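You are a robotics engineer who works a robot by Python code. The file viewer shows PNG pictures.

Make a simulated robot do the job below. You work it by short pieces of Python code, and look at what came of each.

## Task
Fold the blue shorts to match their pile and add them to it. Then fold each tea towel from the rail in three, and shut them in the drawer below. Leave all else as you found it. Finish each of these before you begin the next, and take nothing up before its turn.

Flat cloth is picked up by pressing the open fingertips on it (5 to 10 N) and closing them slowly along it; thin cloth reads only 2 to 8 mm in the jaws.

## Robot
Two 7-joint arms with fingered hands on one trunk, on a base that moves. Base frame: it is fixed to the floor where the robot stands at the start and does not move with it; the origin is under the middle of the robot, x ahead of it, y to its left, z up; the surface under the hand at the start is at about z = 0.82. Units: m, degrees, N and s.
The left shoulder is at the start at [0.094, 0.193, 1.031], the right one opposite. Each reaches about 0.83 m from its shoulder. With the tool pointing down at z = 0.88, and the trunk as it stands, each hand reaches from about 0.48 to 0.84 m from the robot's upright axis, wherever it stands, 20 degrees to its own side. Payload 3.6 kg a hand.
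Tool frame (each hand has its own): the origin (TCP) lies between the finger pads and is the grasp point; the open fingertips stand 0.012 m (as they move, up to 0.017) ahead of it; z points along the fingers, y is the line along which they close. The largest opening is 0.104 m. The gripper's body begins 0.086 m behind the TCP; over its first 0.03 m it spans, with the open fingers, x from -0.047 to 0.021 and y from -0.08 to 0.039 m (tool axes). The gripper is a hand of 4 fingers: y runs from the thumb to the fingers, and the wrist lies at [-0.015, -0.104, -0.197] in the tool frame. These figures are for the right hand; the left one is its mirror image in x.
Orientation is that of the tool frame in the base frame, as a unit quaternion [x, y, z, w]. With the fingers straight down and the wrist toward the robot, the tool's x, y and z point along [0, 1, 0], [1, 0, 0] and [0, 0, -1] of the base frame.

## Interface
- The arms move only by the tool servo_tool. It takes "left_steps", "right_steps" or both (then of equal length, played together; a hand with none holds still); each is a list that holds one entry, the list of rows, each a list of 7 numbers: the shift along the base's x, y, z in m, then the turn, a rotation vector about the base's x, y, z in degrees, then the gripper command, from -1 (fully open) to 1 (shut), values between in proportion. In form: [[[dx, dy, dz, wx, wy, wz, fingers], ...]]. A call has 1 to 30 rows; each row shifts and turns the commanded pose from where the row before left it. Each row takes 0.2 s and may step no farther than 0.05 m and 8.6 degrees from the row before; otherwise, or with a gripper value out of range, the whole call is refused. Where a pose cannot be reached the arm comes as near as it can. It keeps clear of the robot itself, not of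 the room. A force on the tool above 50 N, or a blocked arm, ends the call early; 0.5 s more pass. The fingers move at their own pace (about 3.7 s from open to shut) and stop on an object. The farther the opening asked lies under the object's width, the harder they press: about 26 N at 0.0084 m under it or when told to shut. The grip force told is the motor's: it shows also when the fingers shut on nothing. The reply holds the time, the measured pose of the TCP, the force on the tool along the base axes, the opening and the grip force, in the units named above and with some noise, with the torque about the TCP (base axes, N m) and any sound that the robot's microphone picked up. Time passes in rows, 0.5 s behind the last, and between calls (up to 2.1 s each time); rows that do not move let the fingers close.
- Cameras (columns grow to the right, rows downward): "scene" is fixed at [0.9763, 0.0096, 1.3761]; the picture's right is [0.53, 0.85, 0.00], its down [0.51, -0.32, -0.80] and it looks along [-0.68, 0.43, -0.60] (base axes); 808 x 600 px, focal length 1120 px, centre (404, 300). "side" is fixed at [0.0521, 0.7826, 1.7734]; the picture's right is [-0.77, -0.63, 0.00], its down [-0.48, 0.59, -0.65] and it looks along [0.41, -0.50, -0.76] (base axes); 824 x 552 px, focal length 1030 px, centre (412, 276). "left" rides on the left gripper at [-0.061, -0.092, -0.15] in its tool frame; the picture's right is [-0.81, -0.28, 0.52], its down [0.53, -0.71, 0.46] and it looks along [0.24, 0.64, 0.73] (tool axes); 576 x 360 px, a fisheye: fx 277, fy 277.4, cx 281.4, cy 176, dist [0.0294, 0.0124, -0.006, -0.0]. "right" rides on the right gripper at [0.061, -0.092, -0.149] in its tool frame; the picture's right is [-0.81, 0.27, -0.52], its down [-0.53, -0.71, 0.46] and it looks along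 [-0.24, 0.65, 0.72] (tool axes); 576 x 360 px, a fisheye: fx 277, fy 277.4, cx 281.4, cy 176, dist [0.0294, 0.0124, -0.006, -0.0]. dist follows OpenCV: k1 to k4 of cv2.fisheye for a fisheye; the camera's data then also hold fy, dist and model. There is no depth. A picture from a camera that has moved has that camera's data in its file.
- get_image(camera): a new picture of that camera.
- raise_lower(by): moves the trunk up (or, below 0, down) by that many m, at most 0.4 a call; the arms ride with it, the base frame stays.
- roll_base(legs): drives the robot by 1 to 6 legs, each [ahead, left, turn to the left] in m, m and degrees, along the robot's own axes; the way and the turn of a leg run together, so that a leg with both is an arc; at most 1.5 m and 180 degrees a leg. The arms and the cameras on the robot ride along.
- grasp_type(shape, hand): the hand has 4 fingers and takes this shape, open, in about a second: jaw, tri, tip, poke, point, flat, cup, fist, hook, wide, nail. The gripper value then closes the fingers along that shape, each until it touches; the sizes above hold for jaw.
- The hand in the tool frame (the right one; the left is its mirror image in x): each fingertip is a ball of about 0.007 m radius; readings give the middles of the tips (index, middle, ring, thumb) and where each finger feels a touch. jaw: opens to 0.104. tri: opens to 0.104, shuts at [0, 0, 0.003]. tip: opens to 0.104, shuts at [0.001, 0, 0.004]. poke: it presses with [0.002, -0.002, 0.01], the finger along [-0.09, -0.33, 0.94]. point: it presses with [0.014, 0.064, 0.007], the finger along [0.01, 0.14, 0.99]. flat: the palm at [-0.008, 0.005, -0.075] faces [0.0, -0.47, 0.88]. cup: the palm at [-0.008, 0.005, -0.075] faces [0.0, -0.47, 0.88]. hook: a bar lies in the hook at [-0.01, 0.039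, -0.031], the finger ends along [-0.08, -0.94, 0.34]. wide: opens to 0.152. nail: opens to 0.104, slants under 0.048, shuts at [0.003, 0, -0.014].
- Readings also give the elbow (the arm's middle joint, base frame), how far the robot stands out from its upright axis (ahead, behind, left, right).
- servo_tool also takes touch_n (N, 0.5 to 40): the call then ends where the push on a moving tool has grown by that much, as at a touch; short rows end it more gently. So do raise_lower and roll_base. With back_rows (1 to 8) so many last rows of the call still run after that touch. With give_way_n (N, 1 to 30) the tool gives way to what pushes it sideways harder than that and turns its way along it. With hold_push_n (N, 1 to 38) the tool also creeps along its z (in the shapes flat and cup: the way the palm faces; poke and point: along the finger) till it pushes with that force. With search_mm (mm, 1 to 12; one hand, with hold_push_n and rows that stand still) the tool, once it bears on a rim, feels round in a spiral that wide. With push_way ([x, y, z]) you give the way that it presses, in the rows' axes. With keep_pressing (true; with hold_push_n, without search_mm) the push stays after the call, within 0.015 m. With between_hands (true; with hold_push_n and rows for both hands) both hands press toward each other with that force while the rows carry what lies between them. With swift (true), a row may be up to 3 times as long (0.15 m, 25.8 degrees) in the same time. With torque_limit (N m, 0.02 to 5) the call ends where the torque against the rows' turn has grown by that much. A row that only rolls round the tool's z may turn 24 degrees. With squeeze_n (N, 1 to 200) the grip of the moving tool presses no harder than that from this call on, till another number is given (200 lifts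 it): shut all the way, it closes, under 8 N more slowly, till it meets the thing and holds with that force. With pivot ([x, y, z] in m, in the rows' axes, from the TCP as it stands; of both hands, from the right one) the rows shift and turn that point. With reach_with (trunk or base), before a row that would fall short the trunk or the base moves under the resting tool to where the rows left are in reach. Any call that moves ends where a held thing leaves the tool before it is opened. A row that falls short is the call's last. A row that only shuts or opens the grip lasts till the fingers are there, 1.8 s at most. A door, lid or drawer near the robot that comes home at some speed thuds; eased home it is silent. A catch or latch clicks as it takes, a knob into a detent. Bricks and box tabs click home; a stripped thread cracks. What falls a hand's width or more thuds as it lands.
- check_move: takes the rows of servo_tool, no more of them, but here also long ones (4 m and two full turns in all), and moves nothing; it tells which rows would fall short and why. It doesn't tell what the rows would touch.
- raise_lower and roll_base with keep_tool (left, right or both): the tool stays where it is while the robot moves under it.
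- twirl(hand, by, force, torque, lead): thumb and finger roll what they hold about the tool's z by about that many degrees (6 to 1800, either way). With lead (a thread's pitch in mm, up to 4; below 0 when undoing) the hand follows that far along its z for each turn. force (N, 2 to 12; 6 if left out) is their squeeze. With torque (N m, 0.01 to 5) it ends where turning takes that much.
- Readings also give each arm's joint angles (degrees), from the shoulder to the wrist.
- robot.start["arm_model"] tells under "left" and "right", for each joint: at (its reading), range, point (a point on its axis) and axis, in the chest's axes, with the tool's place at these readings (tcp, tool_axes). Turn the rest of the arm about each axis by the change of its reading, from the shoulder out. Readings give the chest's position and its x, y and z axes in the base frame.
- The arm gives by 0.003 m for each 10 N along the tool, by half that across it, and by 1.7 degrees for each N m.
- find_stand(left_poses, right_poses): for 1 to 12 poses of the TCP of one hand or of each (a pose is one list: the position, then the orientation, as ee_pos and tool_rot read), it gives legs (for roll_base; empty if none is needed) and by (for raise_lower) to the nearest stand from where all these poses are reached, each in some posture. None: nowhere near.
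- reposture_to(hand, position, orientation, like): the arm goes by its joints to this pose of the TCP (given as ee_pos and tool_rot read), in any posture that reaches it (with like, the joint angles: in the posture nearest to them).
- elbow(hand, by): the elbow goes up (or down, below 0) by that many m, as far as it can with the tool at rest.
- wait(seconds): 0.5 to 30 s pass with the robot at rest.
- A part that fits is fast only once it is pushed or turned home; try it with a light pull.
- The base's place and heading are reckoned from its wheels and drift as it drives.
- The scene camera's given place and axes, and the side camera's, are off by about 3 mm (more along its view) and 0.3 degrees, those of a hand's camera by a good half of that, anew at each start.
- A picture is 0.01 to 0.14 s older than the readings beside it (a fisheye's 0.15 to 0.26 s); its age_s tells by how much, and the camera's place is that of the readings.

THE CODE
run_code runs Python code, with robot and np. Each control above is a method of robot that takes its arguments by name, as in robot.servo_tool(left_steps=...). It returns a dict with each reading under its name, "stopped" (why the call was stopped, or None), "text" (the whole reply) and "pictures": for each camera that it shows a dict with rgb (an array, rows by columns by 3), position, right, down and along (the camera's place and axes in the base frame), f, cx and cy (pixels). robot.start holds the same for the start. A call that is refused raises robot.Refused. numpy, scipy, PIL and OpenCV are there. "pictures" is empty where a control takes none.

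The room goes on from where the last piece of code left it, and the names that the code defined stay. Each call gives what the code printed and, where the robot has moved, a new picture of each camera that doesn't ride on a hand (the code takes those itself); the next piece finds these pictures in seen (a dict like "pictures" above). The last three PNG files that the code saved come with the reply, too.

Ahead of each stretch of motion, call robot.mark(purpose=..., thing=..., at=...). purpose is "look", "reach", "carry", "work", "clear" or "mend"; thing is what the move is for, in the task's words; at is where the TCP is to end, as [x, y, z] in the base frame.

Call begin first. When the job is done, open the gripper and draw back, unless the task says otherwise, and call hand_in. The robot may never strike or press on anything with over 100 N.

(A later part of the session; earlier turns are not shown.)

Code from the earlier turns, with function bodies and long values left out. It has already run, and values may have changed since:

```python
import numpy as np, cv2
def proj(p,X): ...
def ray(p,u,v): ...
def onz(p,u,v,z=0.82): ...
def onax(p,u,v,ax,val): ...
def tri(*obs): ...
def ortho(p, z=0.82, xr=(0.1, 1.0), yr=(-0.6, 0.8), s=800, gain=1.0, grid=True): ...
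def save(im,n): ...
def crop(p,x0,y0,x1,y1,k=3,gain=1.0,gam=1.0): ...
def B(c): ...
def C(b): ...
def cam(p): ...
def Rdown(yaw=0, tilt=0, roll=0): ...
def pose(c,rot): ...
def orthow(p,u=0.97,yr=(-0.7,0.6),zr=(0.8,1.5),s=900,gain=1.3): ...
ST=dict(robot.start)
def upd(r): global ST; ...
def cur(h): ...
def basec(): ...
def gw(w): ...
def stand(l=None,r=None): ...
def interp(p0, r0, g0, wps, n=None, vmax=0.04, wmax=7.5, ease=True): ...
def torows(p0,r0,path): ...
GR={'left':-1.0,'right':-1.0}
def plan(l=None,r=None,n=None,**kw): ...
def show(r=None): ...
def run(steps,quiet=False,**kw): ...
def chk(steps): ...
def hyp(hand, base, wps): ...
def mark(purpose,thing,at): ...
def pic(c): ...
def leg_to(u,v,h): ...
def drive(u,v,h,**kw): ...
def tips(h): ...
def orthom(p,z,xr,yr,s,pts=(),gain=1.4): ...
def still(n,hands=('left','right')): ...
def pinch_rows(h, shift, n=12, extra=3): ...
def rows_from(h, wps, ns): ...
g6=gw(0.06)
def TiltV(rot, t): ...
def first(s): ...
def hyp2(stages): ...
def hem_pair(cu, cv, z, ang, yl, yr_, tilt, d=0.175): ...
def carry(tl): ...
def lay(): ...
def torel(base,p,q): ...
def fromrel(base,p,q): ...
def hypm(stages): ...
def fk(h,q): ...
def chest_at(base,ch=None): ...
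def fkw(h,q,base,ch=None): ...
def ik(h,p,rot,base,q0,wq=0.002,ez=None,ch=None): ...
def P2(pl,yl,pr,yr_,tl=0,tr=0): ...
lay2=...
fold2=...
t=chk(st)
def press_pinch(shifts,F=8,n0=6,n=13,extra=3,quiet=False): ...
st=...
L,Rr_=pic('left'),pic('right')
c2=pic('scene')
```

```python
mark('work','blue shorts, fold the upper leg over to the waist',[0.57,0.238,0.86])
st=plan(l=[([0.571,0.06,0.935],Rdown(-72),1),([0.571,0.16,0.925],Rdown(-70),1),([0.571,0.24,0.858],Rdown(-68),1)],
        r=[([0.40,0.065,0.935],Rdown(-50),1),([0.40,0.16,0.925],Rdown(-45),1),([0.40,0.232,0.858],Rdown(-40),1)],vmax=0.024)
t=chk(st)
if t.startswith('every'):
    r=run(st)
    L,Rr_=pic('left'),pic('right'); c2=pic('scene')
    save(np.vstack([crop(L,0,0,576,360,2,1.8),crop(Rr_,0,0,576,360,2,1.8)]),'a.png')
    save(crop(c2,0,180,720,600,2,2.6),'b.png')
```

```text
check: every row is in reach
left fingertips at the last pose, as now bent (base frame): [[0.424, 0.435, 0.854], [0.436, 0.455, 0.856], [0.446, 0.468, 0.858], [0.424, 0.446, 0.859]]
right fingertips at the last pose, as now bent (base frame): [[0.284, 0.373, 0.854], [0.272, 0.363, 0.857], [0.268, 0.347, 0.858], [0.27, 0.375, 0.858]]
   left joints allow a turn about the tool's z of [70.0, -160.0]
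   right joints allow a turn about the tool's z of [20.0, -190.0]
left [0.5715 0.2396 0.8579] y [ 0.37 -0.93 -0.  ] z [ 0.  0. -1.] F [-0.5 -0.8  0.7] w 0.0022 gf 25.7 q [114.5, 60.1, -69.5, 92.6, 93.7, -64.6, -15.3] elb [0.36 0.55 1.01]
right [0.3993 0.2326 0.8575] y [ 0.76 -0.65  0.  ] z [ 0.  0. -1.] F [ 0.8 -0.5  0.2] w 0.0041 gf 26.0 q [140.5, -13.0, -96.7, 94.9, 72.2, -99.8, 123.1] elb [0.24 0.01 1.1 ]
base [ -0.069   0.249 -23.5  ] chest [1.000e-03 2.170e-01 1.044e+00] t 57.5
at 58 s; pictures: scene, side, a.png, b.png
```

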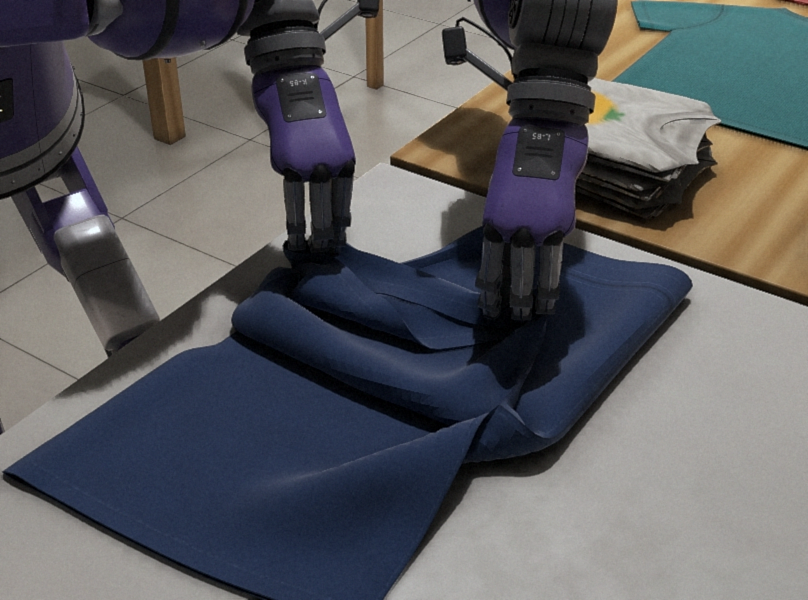

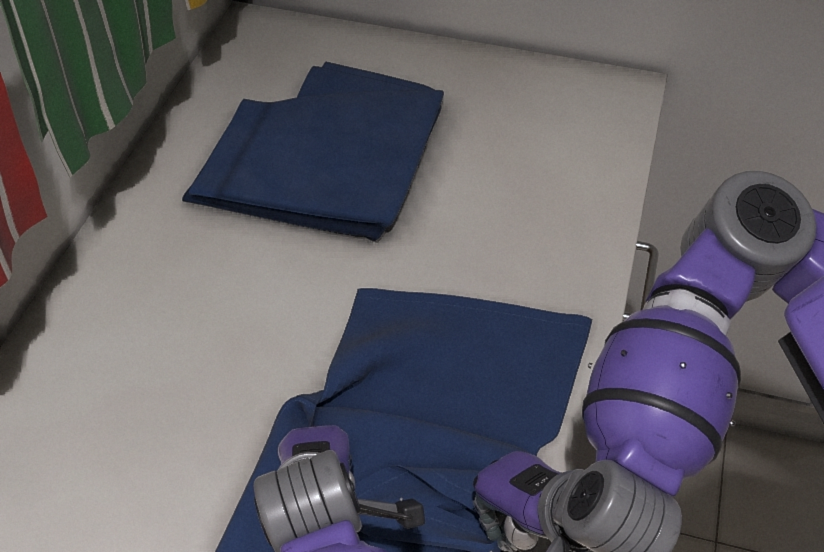

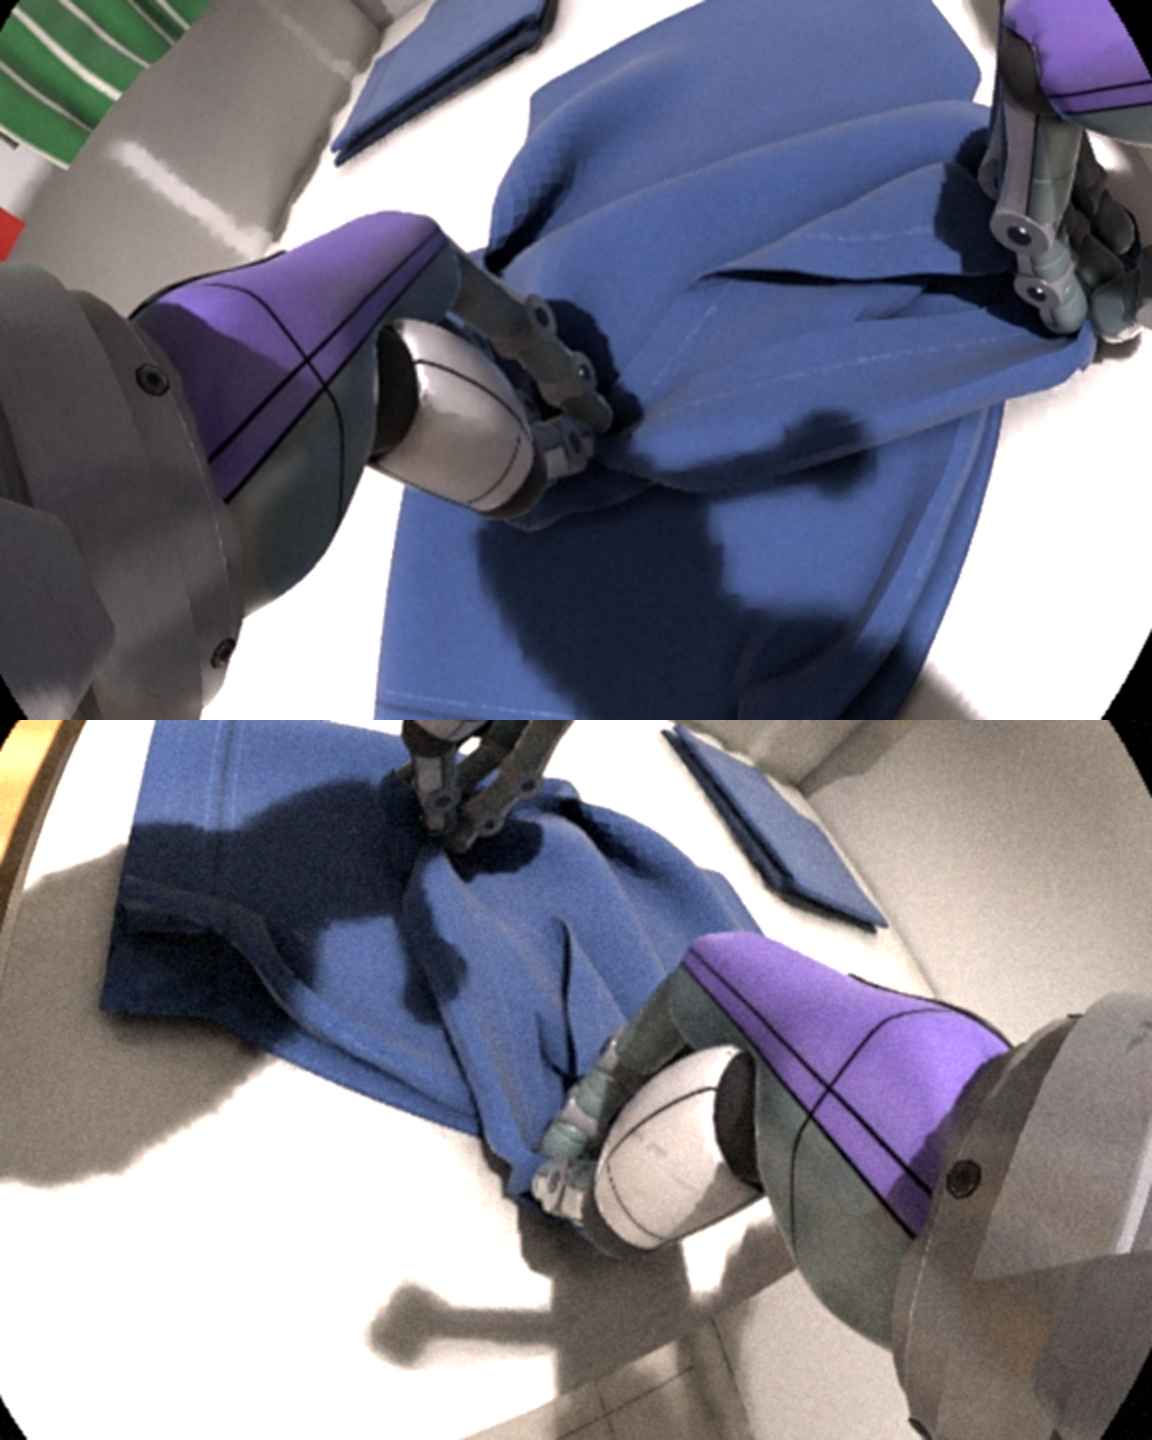

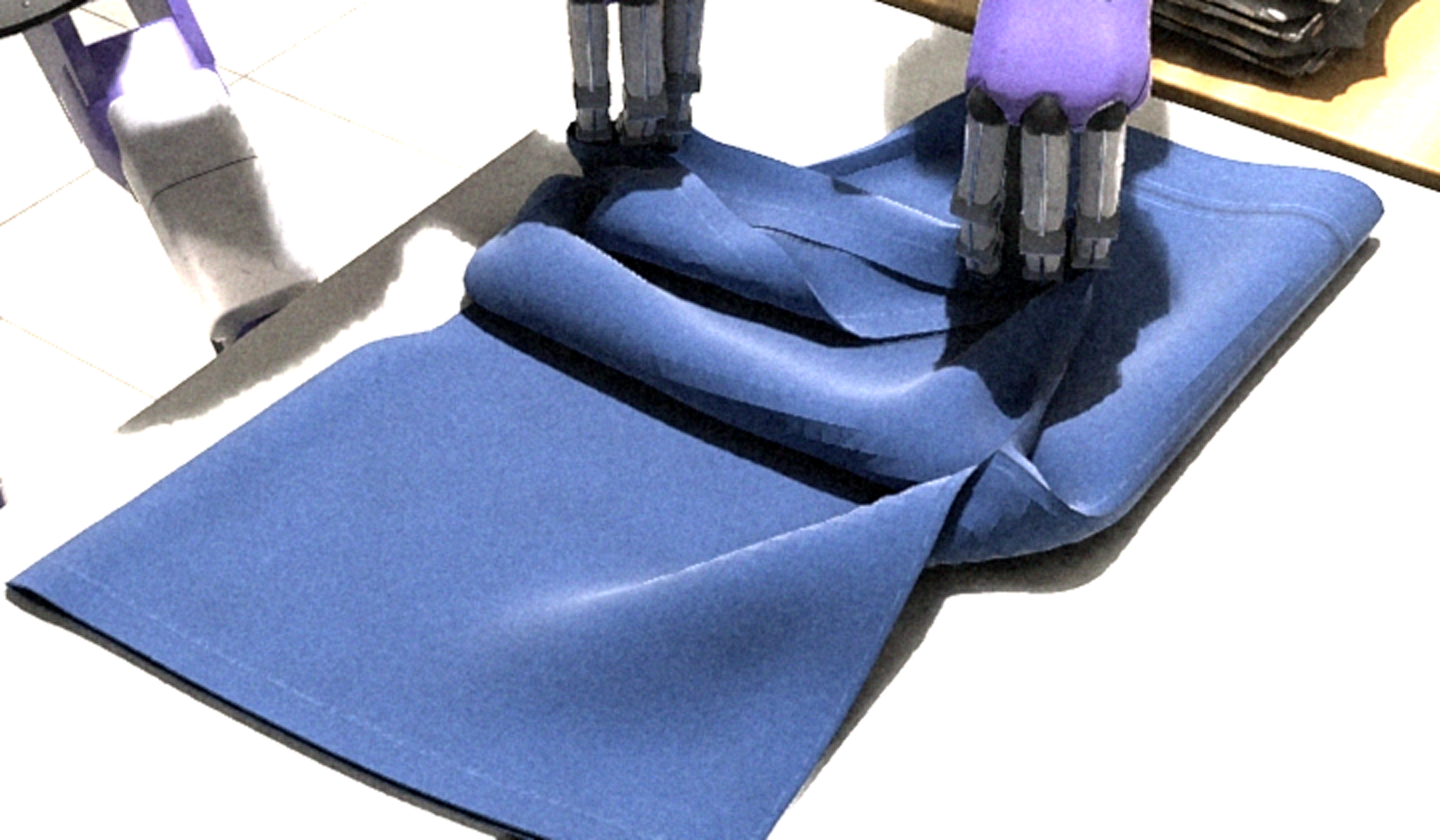

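```python
s2=pic('side')
xr=(0.3,0.75); yr=(-0.2,0.45)
def quad(z=0.835,xr=xr,yr=yr,s=1200,g=(2,2,1.7,1.7)):
    global L,Rr_,s2,c2
    L,Rr_=pic('left'),pic('right'); s2=pic('side'); c2=pic('scene')
    o=[ortho(p,z=z,xr=xr,yr=yr,s=s,gain=k) for p,k in zip((c2,s2,L,Rr_),g)]
    return np.vstack([np.hstack(o[:2]),np.hstack(o[2:])])
save(quad(),'a.png')
```

```text
at 58 s; pictures: a.png
```

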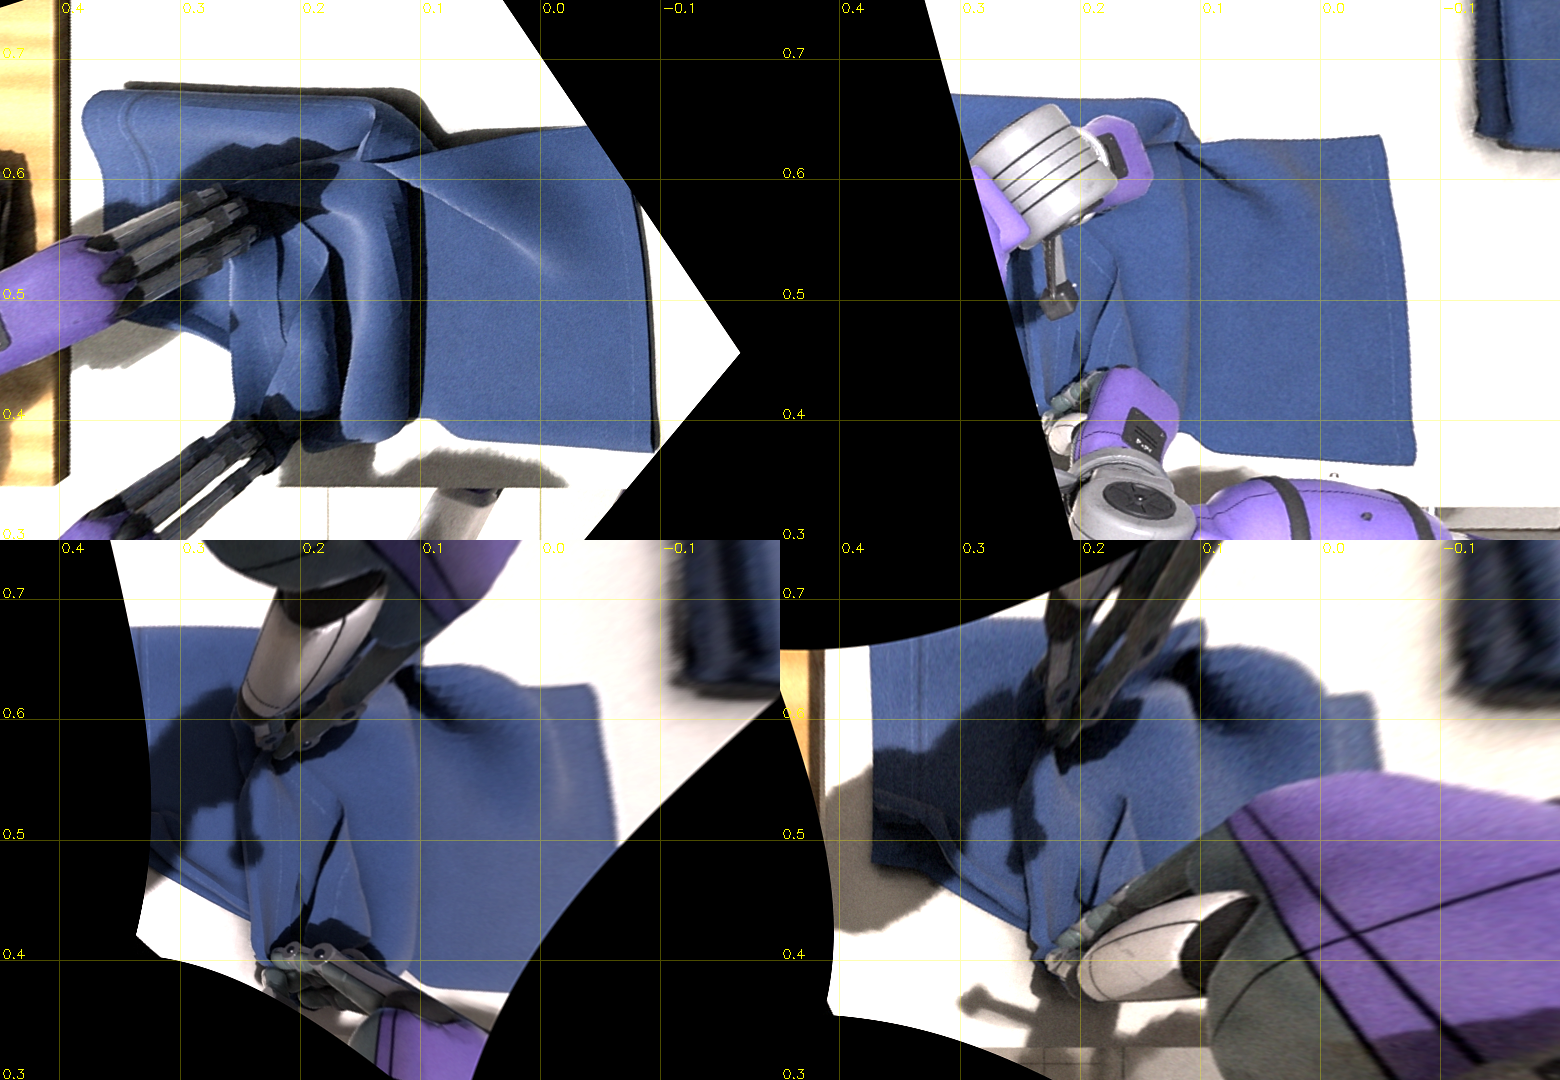

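```python
mark('clear','blue shorts, let the upper hem go',[0.571,0.32,0.92])
st={'left_steps':rows_from('left',[([0.568,0.245,0.857],Rdown(-70,-12),gw(0.035)),([0.566,0.27,0.8595],Rdown(-75,-22),gw(0.05)),([0.566,0.335,0.8595],Rdown(-75,-22),g6),([0.57,0.335,0.92],Rdown(-75,-15),g6)],[5,3,6,3]),
    'right_steps':rows_from('right',[([0.395,0.238,0.854],Rdown(-48,-12),gw(0.035)),([0.39,0.262,0.855],Rdown(-55,-22),gw(0.05)),([0.39,0.322,0.855],Rdown(-55,-22),g6),([0.395,0.315,0.92],Rdown(-55,-18),g6)],[5,3,6,3])}
t=chk(st)
if t.startswith('every'):
    r=run(st)
    save(quad(),'a.png'); save(crop(c2,0,180,720,600,2,2.6),'b.png')
```

```text
check: right hand would fall short: row 14 (row 14: the arm would meet the robot's body; short by 0.01 m and 0.0 degrees; no clear posture reaches the last pose from here; it does with the base 0.071 m ahead and 0.071 to the left; it does with the tool turned by [8.0, 13.0, 0.0] degrees about the base axes; with reach_with the robot looks for a place from which the rows are in reach)
left fingertips at the last pose, as now bent (base frame): [[0.381, 0.523, 0.913], [0.396, 0.541, 0.916], [0.407, 0.552, 0.919], [0.383, 0.532, 0.92]]
right fingertips at the last pose, as now bent (base frame): [[0.244, 0.444, 0.913], [0.231, 0.436, 0.918], [0.223, 0.422, 0.919], [0.232, 0.448, 0.921]]
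at 58 s; pictures: scene, side
```

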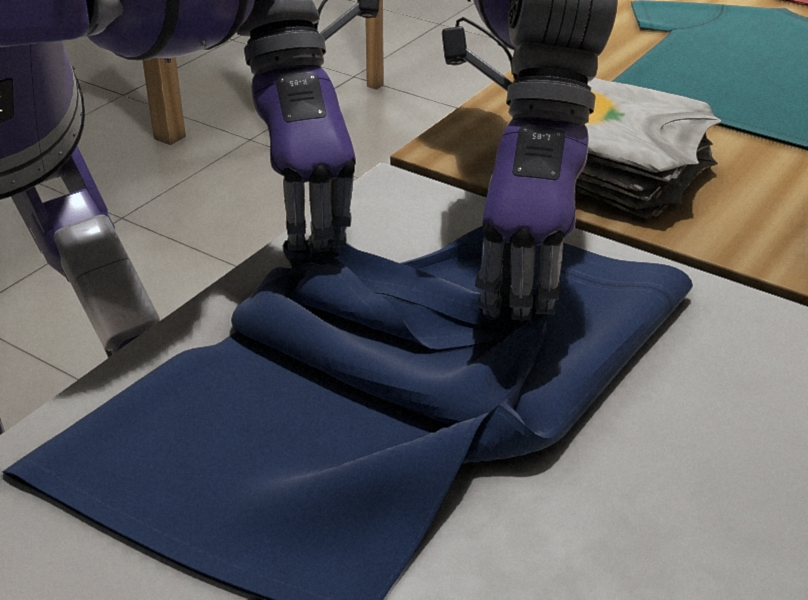

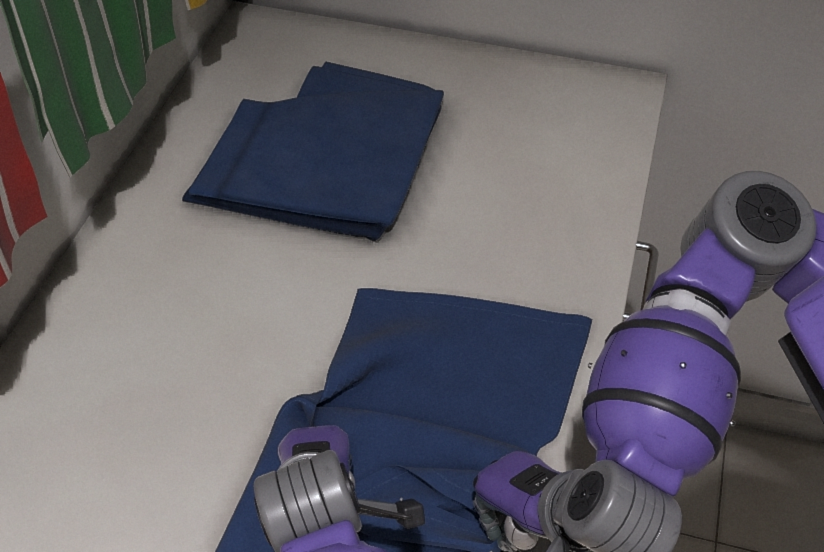

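```python
st={'left_steps':rows_from('left',[([0.568,0.245,0.857],Rdown(-70,-12),gw(0.035)),([0.566,0.27,0.8595],Rdown(-75,-22),gw(0.05)),([0.566,0.335,0.8595],Rdown(-75,-22),g6),([0.57,0.33,0.92],Rdown(-75,-15),g6)],[5,3,6,3]),
    'right_steps':rows_from('right',[([0.396,0.238,0.854],Rdown(-43,-12),gw(0.035)),([0.392,0.26,0.854],Rdown(-46,-24),gw(0.05)),([0.392,0.312,0.854],Rdown(-46,-24),g6),([0.40,0.30,0.92],Rdown(-46,-20),g6)],[5,3,6,3])}
t=chk(st)
if t.startswith('every'):
    r=run(st)
    save(quad(),'a.png'); save(crop(c2,0,180,720,600,2,2.6),'b.png')
```

```text
check: every row is in reach
left fingertips at the last pose, as now bent (base frame): [[0.383, 0.518, 0.913], [0.398, 0.536, 0.916], [0.409, 0.547, 0.919], [0.386, 0.527, 0.92]]
right fingertips at the last pose, as now bent (base frame): [[0.255, 0.434, 0.912], [0.244, 0.425, 0.918], [0.238, 0.409, 0.919], [0.243, 0.437, 0.921]]
   left joints allow a turn about the tool's z of [50.0, -30.0]
   right joints allow a turn about the tool's z of [0.0, -160.0]
left [0.5689 0.3302 0.9205] y [ 0.25 -0.93 -0.26] z [-0.07  0.25 -0.97] F [ 0.3 -0.  -0.2] w 0.0583 gf 0.1 q [127.0, 60.1, -71.3, 82.1, 98.6, -90.1, -28.1] elb [0.36 0.55 1.04]
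right [0.4001 0.2998 0.9205] y [ 0.66 -0.67 -0.35] z [-0.24  0.25 -0.94] F [0.7 0.6 0. ] w 0.0598 gf 0.2 q [146.5, -20.0, -89.2, 71.3, 94.7, -96.9, 112.9] elb [0.24 0.05 1.13]
base [ -0.069   0.249 -23.5  ] chest [1.000e-03 2.170e-01 1.044e+00] t 61.6
at 62 s; pictures: scene, side, a.png, b.png
```

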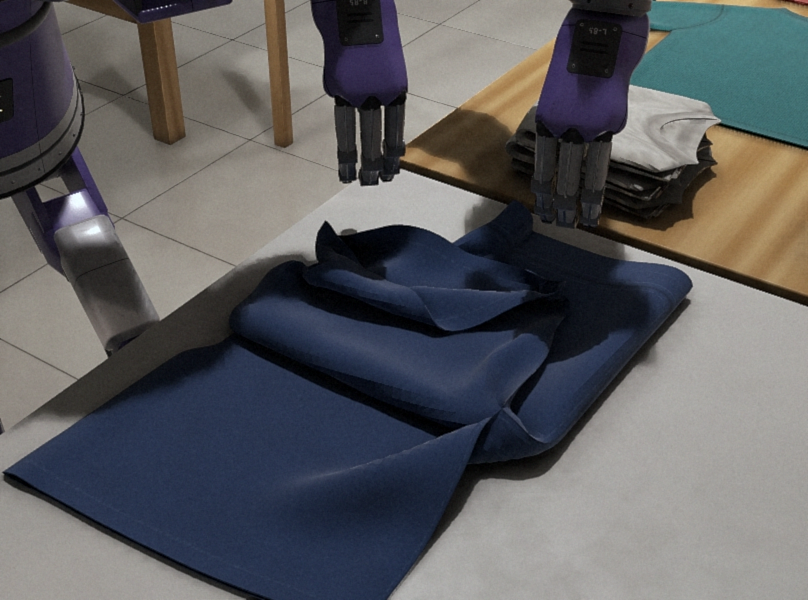

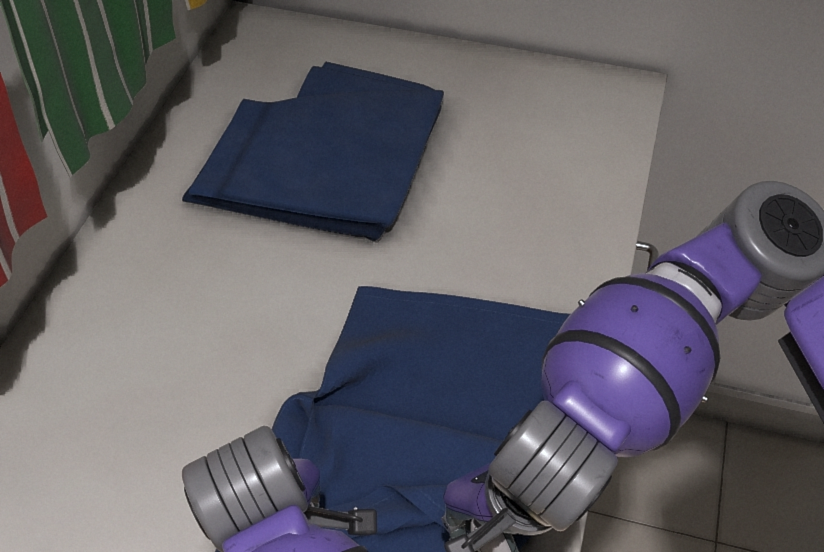

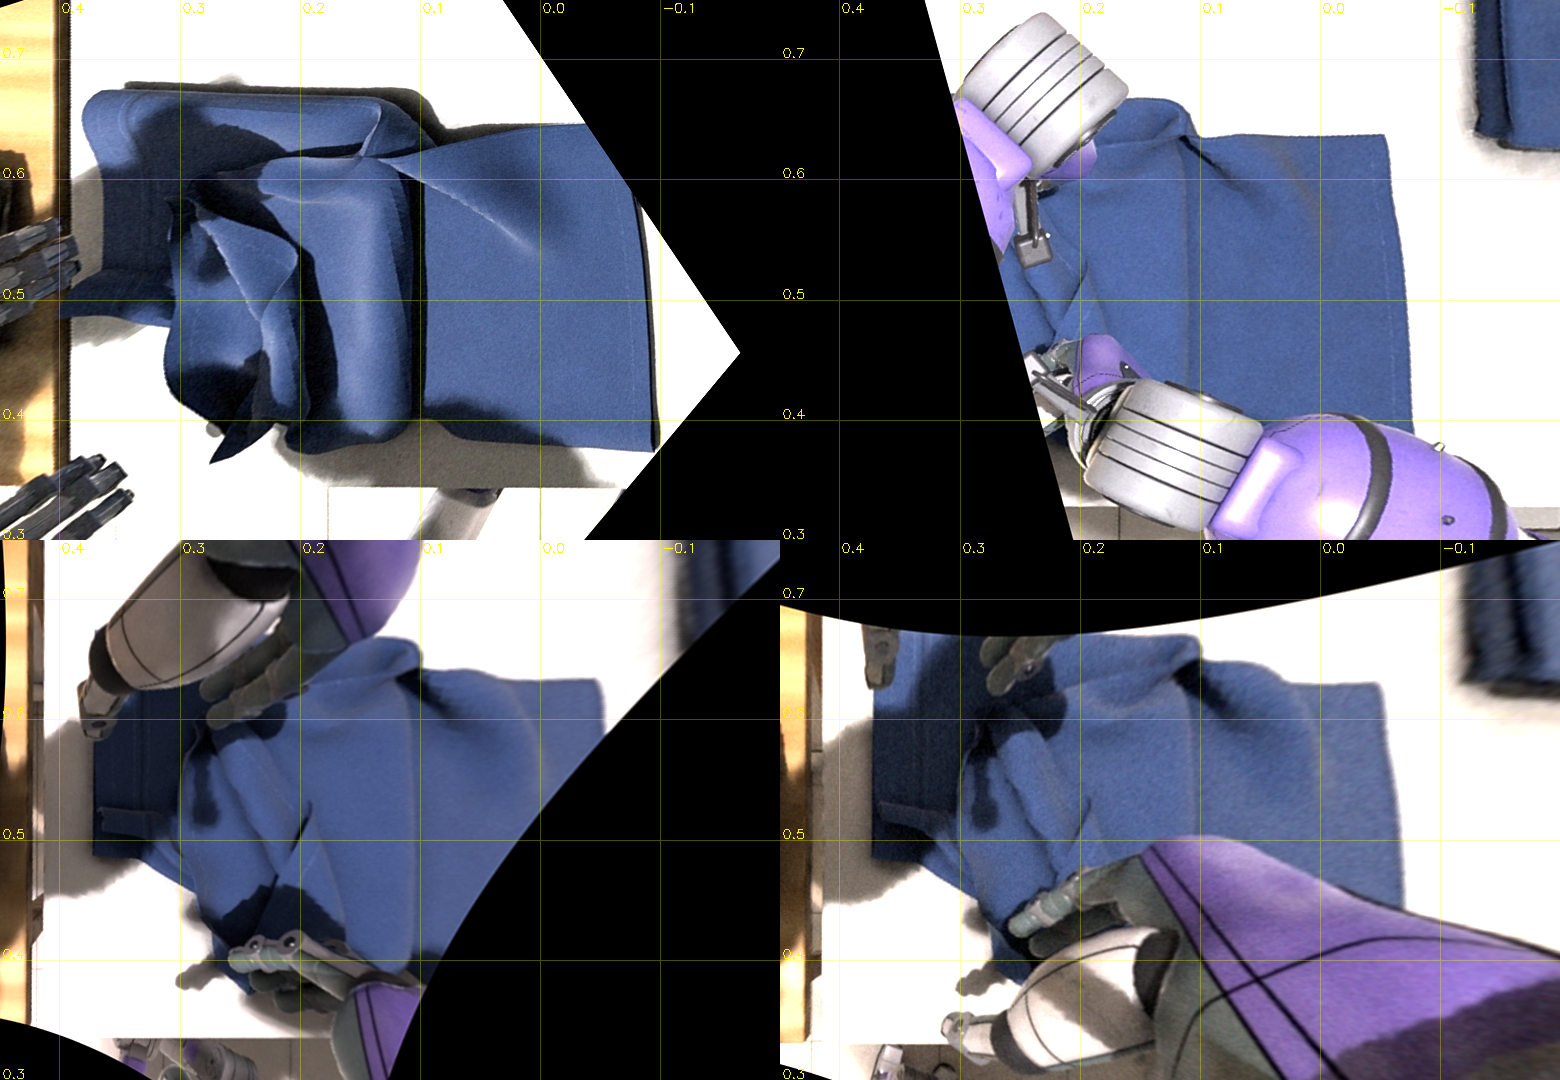

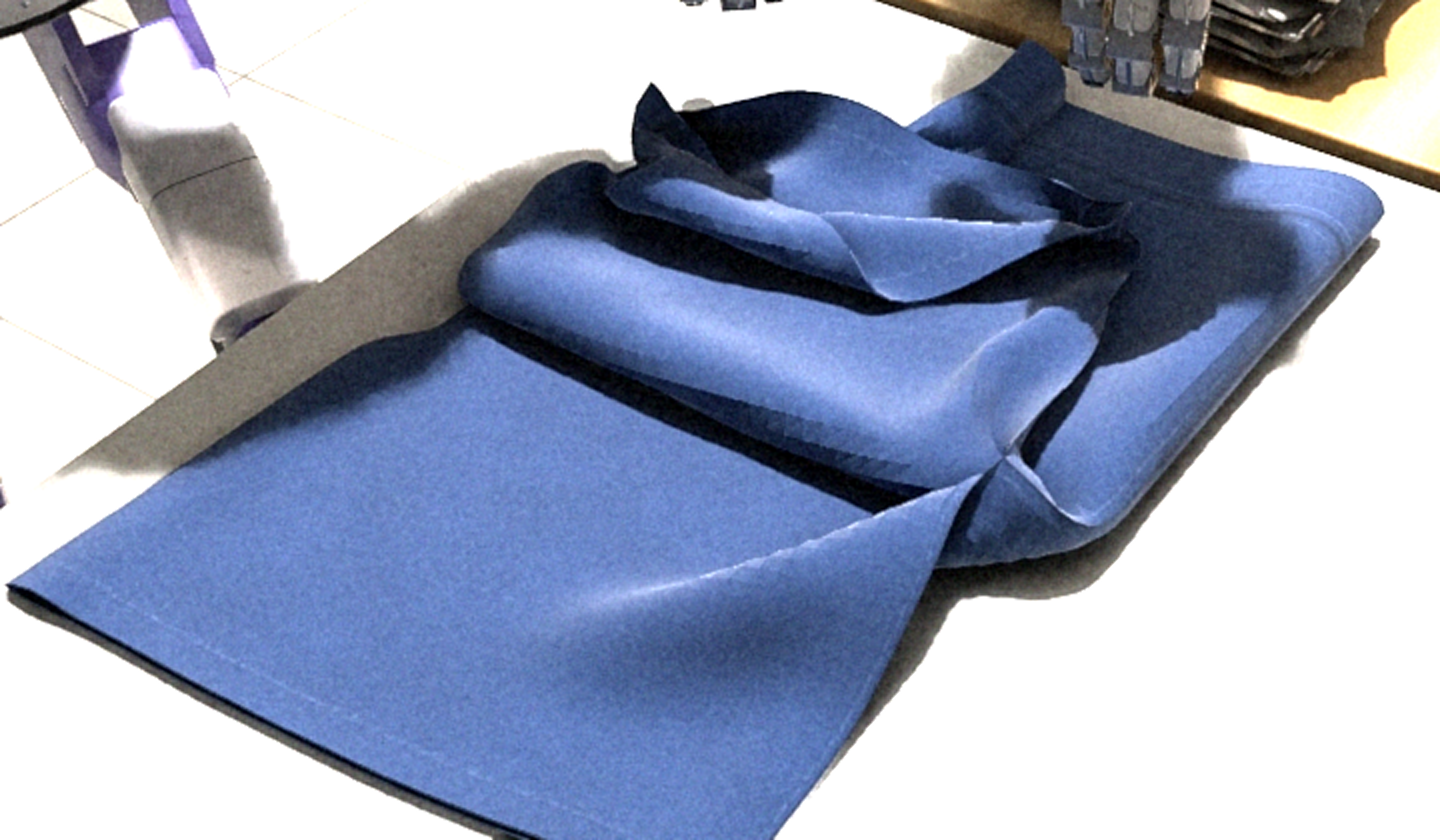

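```python
mark('mend','blue shorts, smooth the upper leg',[0.535,0.36,0.865])
st=plan(l=[([0.535,0.225,0.91],Rdown(-85,-22),g6),([0.532,0.205,0.863],Rdown(-85,-22),g6)],
        r=[([0.405,0.215,0.91],Rdown(-52,-24),g6),([0.40,0.198,0.862],Rdown(-52,-24),g6)],vmax=0.03)
sweep=[(np.array([0.532,0.205,0.863]),Rdown(-85,-22),np.array([0.40,0.198,0.862]),Rdown(-52,-24)),
       (np.array([0.54,0.28,0.862]),Rdown(-85,-22),np.array([0.398,0.26,0.858]),Rdown(-50,-24)),
       (np.array([0.548,0.36,0.863]),Rdown(-85,-22),np.array([0.395,0.335,0.855]),Rdown(-44,-32))]
t=chk(st); print(hyp2([(basec(),sweep)]))
```

```text
check: every row is in reach
left fingertips at the last pose, as now bent (base frame): [[0.414, 0.372, 0.845], [0.429, 0.38, 0.845], [0.444, 0.387, 0.849], [0.386, 0.435, 0.874]]
right fingertips at the last pose, as now bent (base frame): [[0.316, 0.334, 0.844], [0.308, 0.319, 0.843], [0.302, 0.303, 0.847], [0.253, 0.36, 0.874]]
right hand would fall short: row 3 (row 3: the arm would meet the robot's body; short by 0.016 m and 2.0 degrees; the last pose is in reach with the trunk moved by 0.05 m; with reach_with the robot looks for a place from which the rows are in reach)
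at 62 s; pictures: scene, side
```

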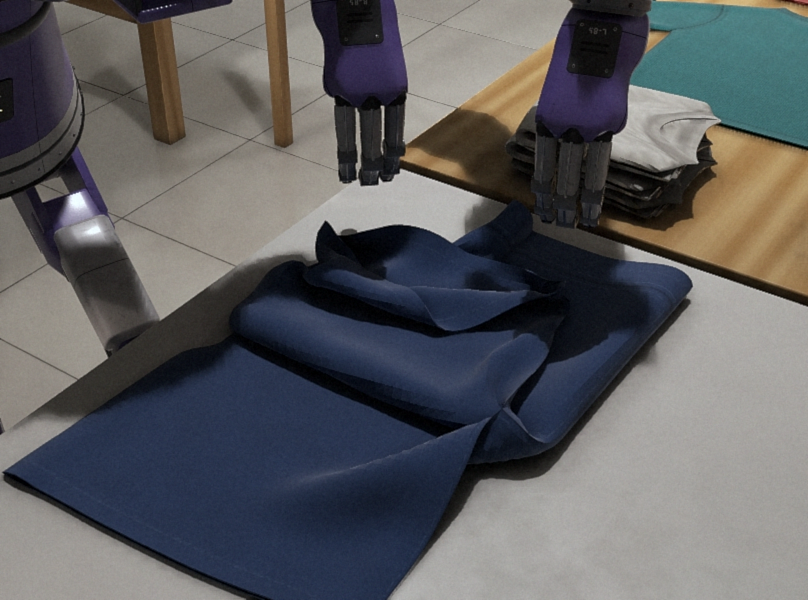

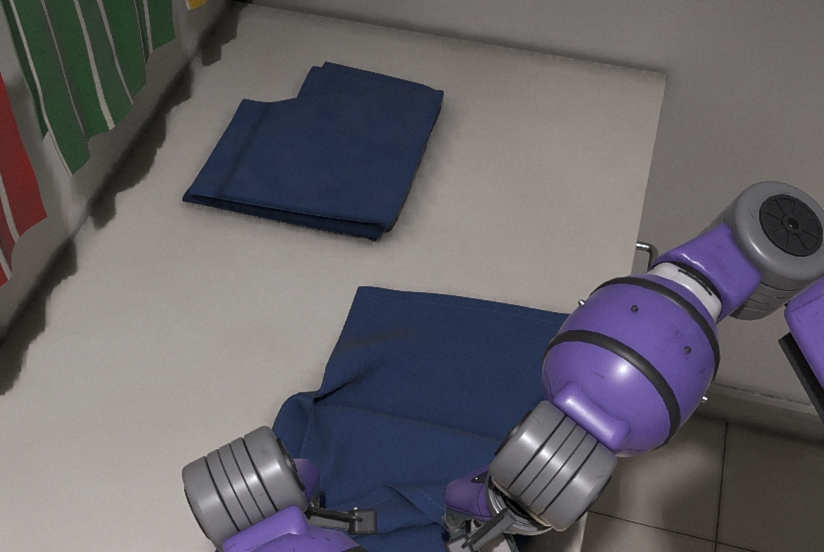

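```python
r=run(st,quiet=True)
st=plan(l=[([0.54,0.28,0.862],Rdown(-85,-22),g6),([0.548,0.355,0.862],Rdown(-85,-22),g6),([0.55,0.355,0.91],Rdown(-85,-18),g6)],
        r=[([0.398,0.26,0.857],Rdown(-50,-24),g6),([0.395,0.318,0.854],Rdown(-45,-28),g6),([0.40,0.312,0.91],Rdown(-45,-24),g6)],vmax=0.016)
t=chk(st)
if t.startswith('every'):
    r=run(st)
save(quad(),'a.png'); save(crop(c2,0,180,720,600,2,2.6),'b.png')
```

```text
check: every row is in reach
left fingertips at the last pose, as now bent (base frame): [[0.369, 0.515, 0.895], [0.384, 0.523, 0.895], [0.4, 0.53, 0.899], [0.34, 0.58, 0.919]]
right fingertips at the last pose, as now bent (base frame): [[0.271, 0.442, 0.891], [0.265, 0.426, 0.891], [0.26, 0.409, 0.895], [0.205, 0.461, 0.923]]
   left joints allow a turn about the tool's z of [60.0, -40.0]
   right joints allow a turn about the tool's z of [0.0, -160.0]
left [0.5498 0.3553 0.9105] y [ 0.08 -0.95 -0.31] z [-0.02  0.31 -0.95] F [ 0.1 -0.2 -0.1] w 0.0583 gf 0.0 q [125.9, 63.3, -71.1, 85.9, 100.1, -93.7, -37.2] elb [0.35 0.57 1.04]
right [0.4002 0.3125 0.9099] y [ 0.64 -0.64 -0.41] z [-0.29  0.29 -0.91] F [0.4 0.7 0.3] w 0.06 gf 0.1 q [145.6, -21.4, -90.4, 68.1, 97.6, -94.5, 110.7] elb [0.24 0.06 1.12]
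base [ -0.069   0.249 -23.5  ] chest [1.000e-03 2.170e-01 1.044e+00] t 68.5
at 69 s; pictures: scene, side, a.png, b.png
```

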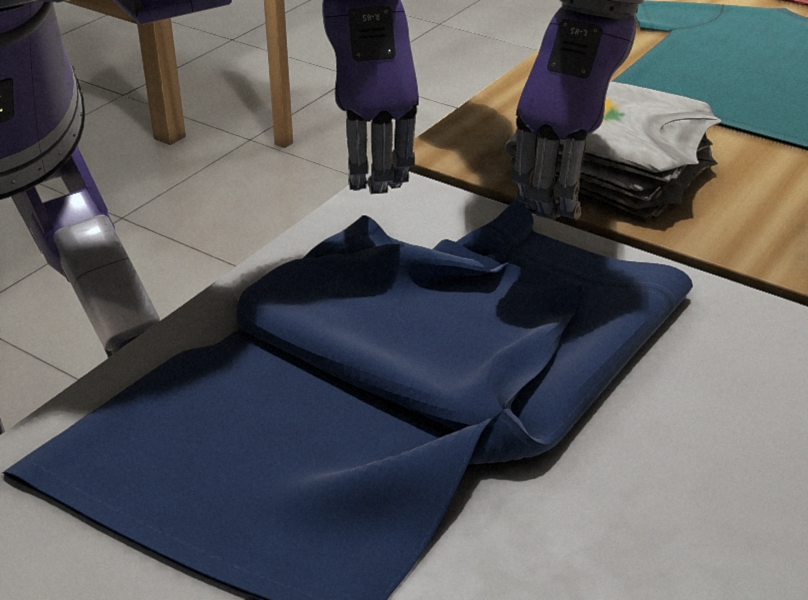

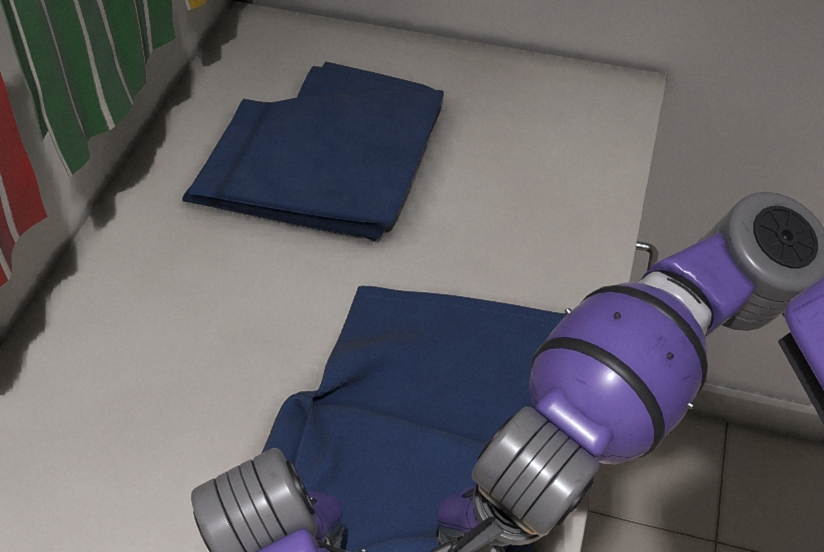

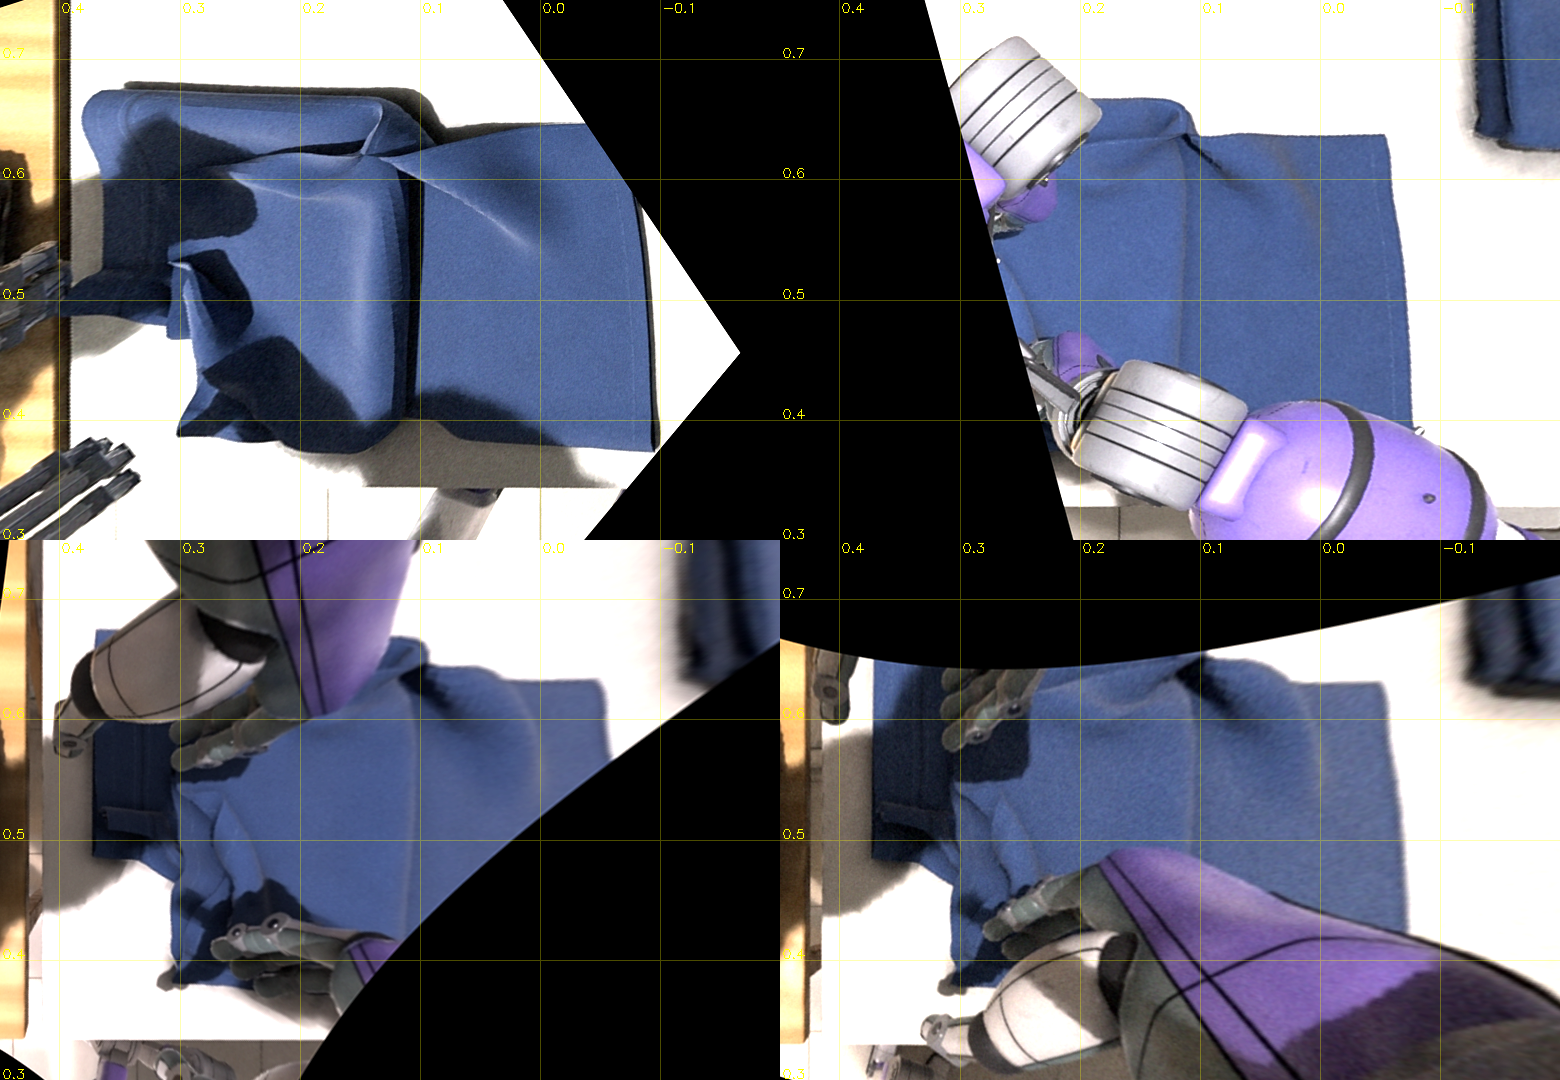

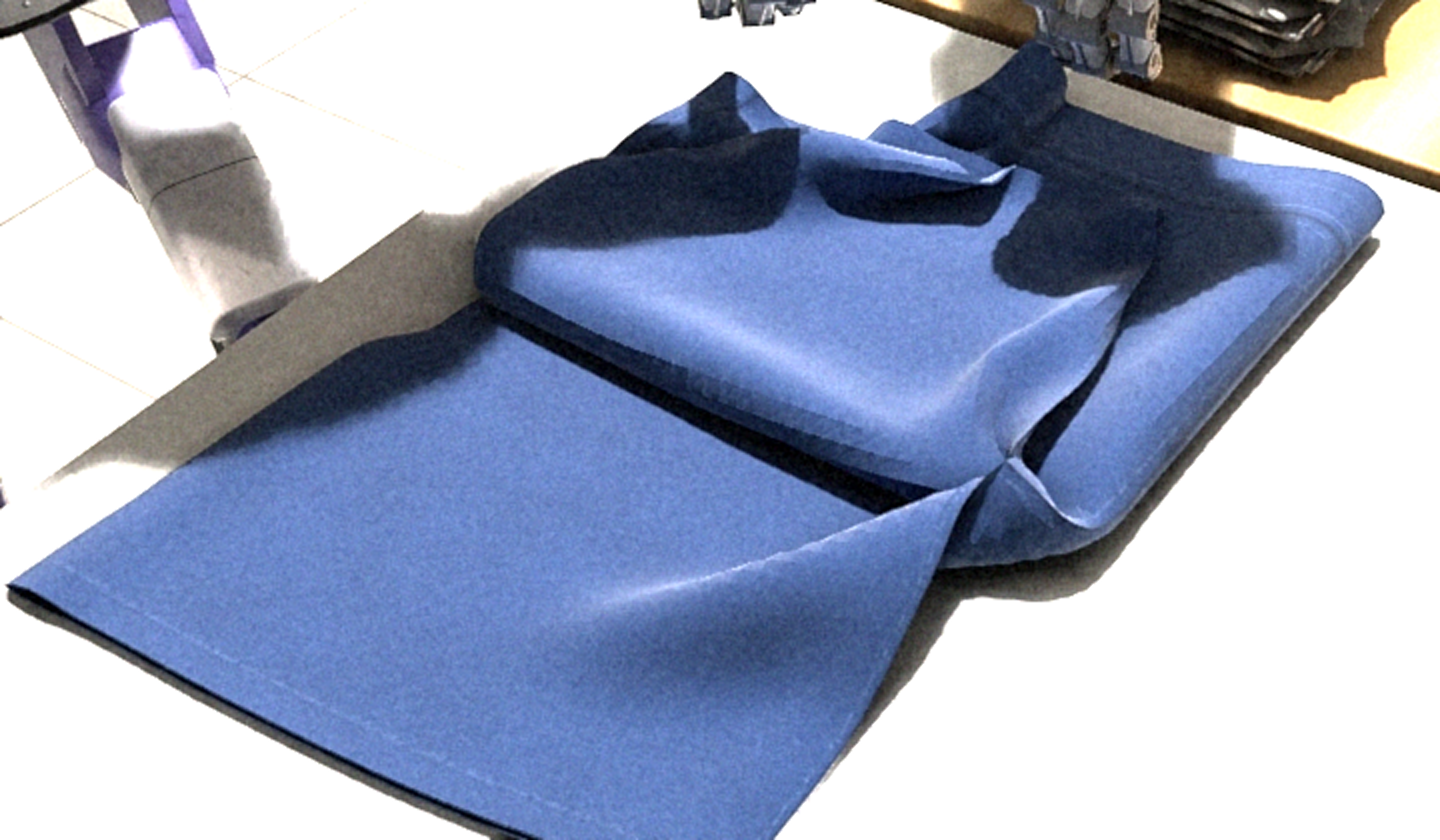

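```python
mark('reach','blue shorts, lower hem corners',[0.612,-0.024,0.836])
g45=gw(0.046)
st=plan(l=[([0.59,0.13,0.925],Rdown(-76,-8),g45),([0.612,-0.02,0.885],Rdown(-70),g45),([0.612,-0.024,0.848],Rdown(-70),g45)],
        r=[([0.395,0.11,0.925],Rdown(-55,-10),g45),([0.388,-0.04,0.885],Rdown(-65),g45),([0.387,-0.044,0.846],Rdown(-65),g45)],vmax=0.04)
t=chk(st)
if t.startswith('every'):
    r=run(st)
    L,Rr_=pic('left'),pic('right')
    pts=np.vstack([tips('left'),tips('right')])
    a=orthom(L,0.826,(0.3,0.7),(-0.2,0.1),1800,pts); b=orthom(Rr_,0.826,(0.3,0.7),(-0.2,0.1),1800,pts)
    save(np.hstack([a,b]),'a.png')
```

```text
check: every row is in reach
left fingertips at the last pose, as now bent (base frame): [[0.59, 0.195, 0.844], [0.603, 0.207, 0.844], [0.615, 0.219, 0.848], [0.543, 0.254, 0.844]]
right fingertips at the last pose, as now bent (base frame): [[0.403, 0.097, 0.842], [0.392, 0.084, 0.842], [0.381, 0.071, 0.846], [0.343, 0.142, 0.843]]
   left joints allow a turn about the tool's z of [10.0, -70.0]
   right joints allow a turn about the tool's z of [70.0, -260.0]
left [ 0.6114 -0.0242  0.8475] y [ 0.34 -0.94  0.  ] z [-0.   -0.01 -1.  ] F [0.2 0.1 0.2] w 0.0463 gf 0.1 q [121.9, 8.7, -72.4, 37.5, 87.7, -62.1, -22.4] elb [0.39 0.28 1.02]
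right [ 0.3867 -0.044   0.8458] y [ 0.42 -0.91  0.  ] z [ 0. -0. -1.] F [ 0.5 -0.2  0. ] w 0.0458 gf 0.0 q [145.4, 25.0, -110.1, 110.8, 72.0, -94.7, 125.9] elb [ 0.16 -0.17  1.12]
base [ -0.069   0.249 -23.5  ] chest [1.000e-03 2.180e-01 1.045e+00] t 72.1
at 72 s; pictures: scene, side, a.png
```

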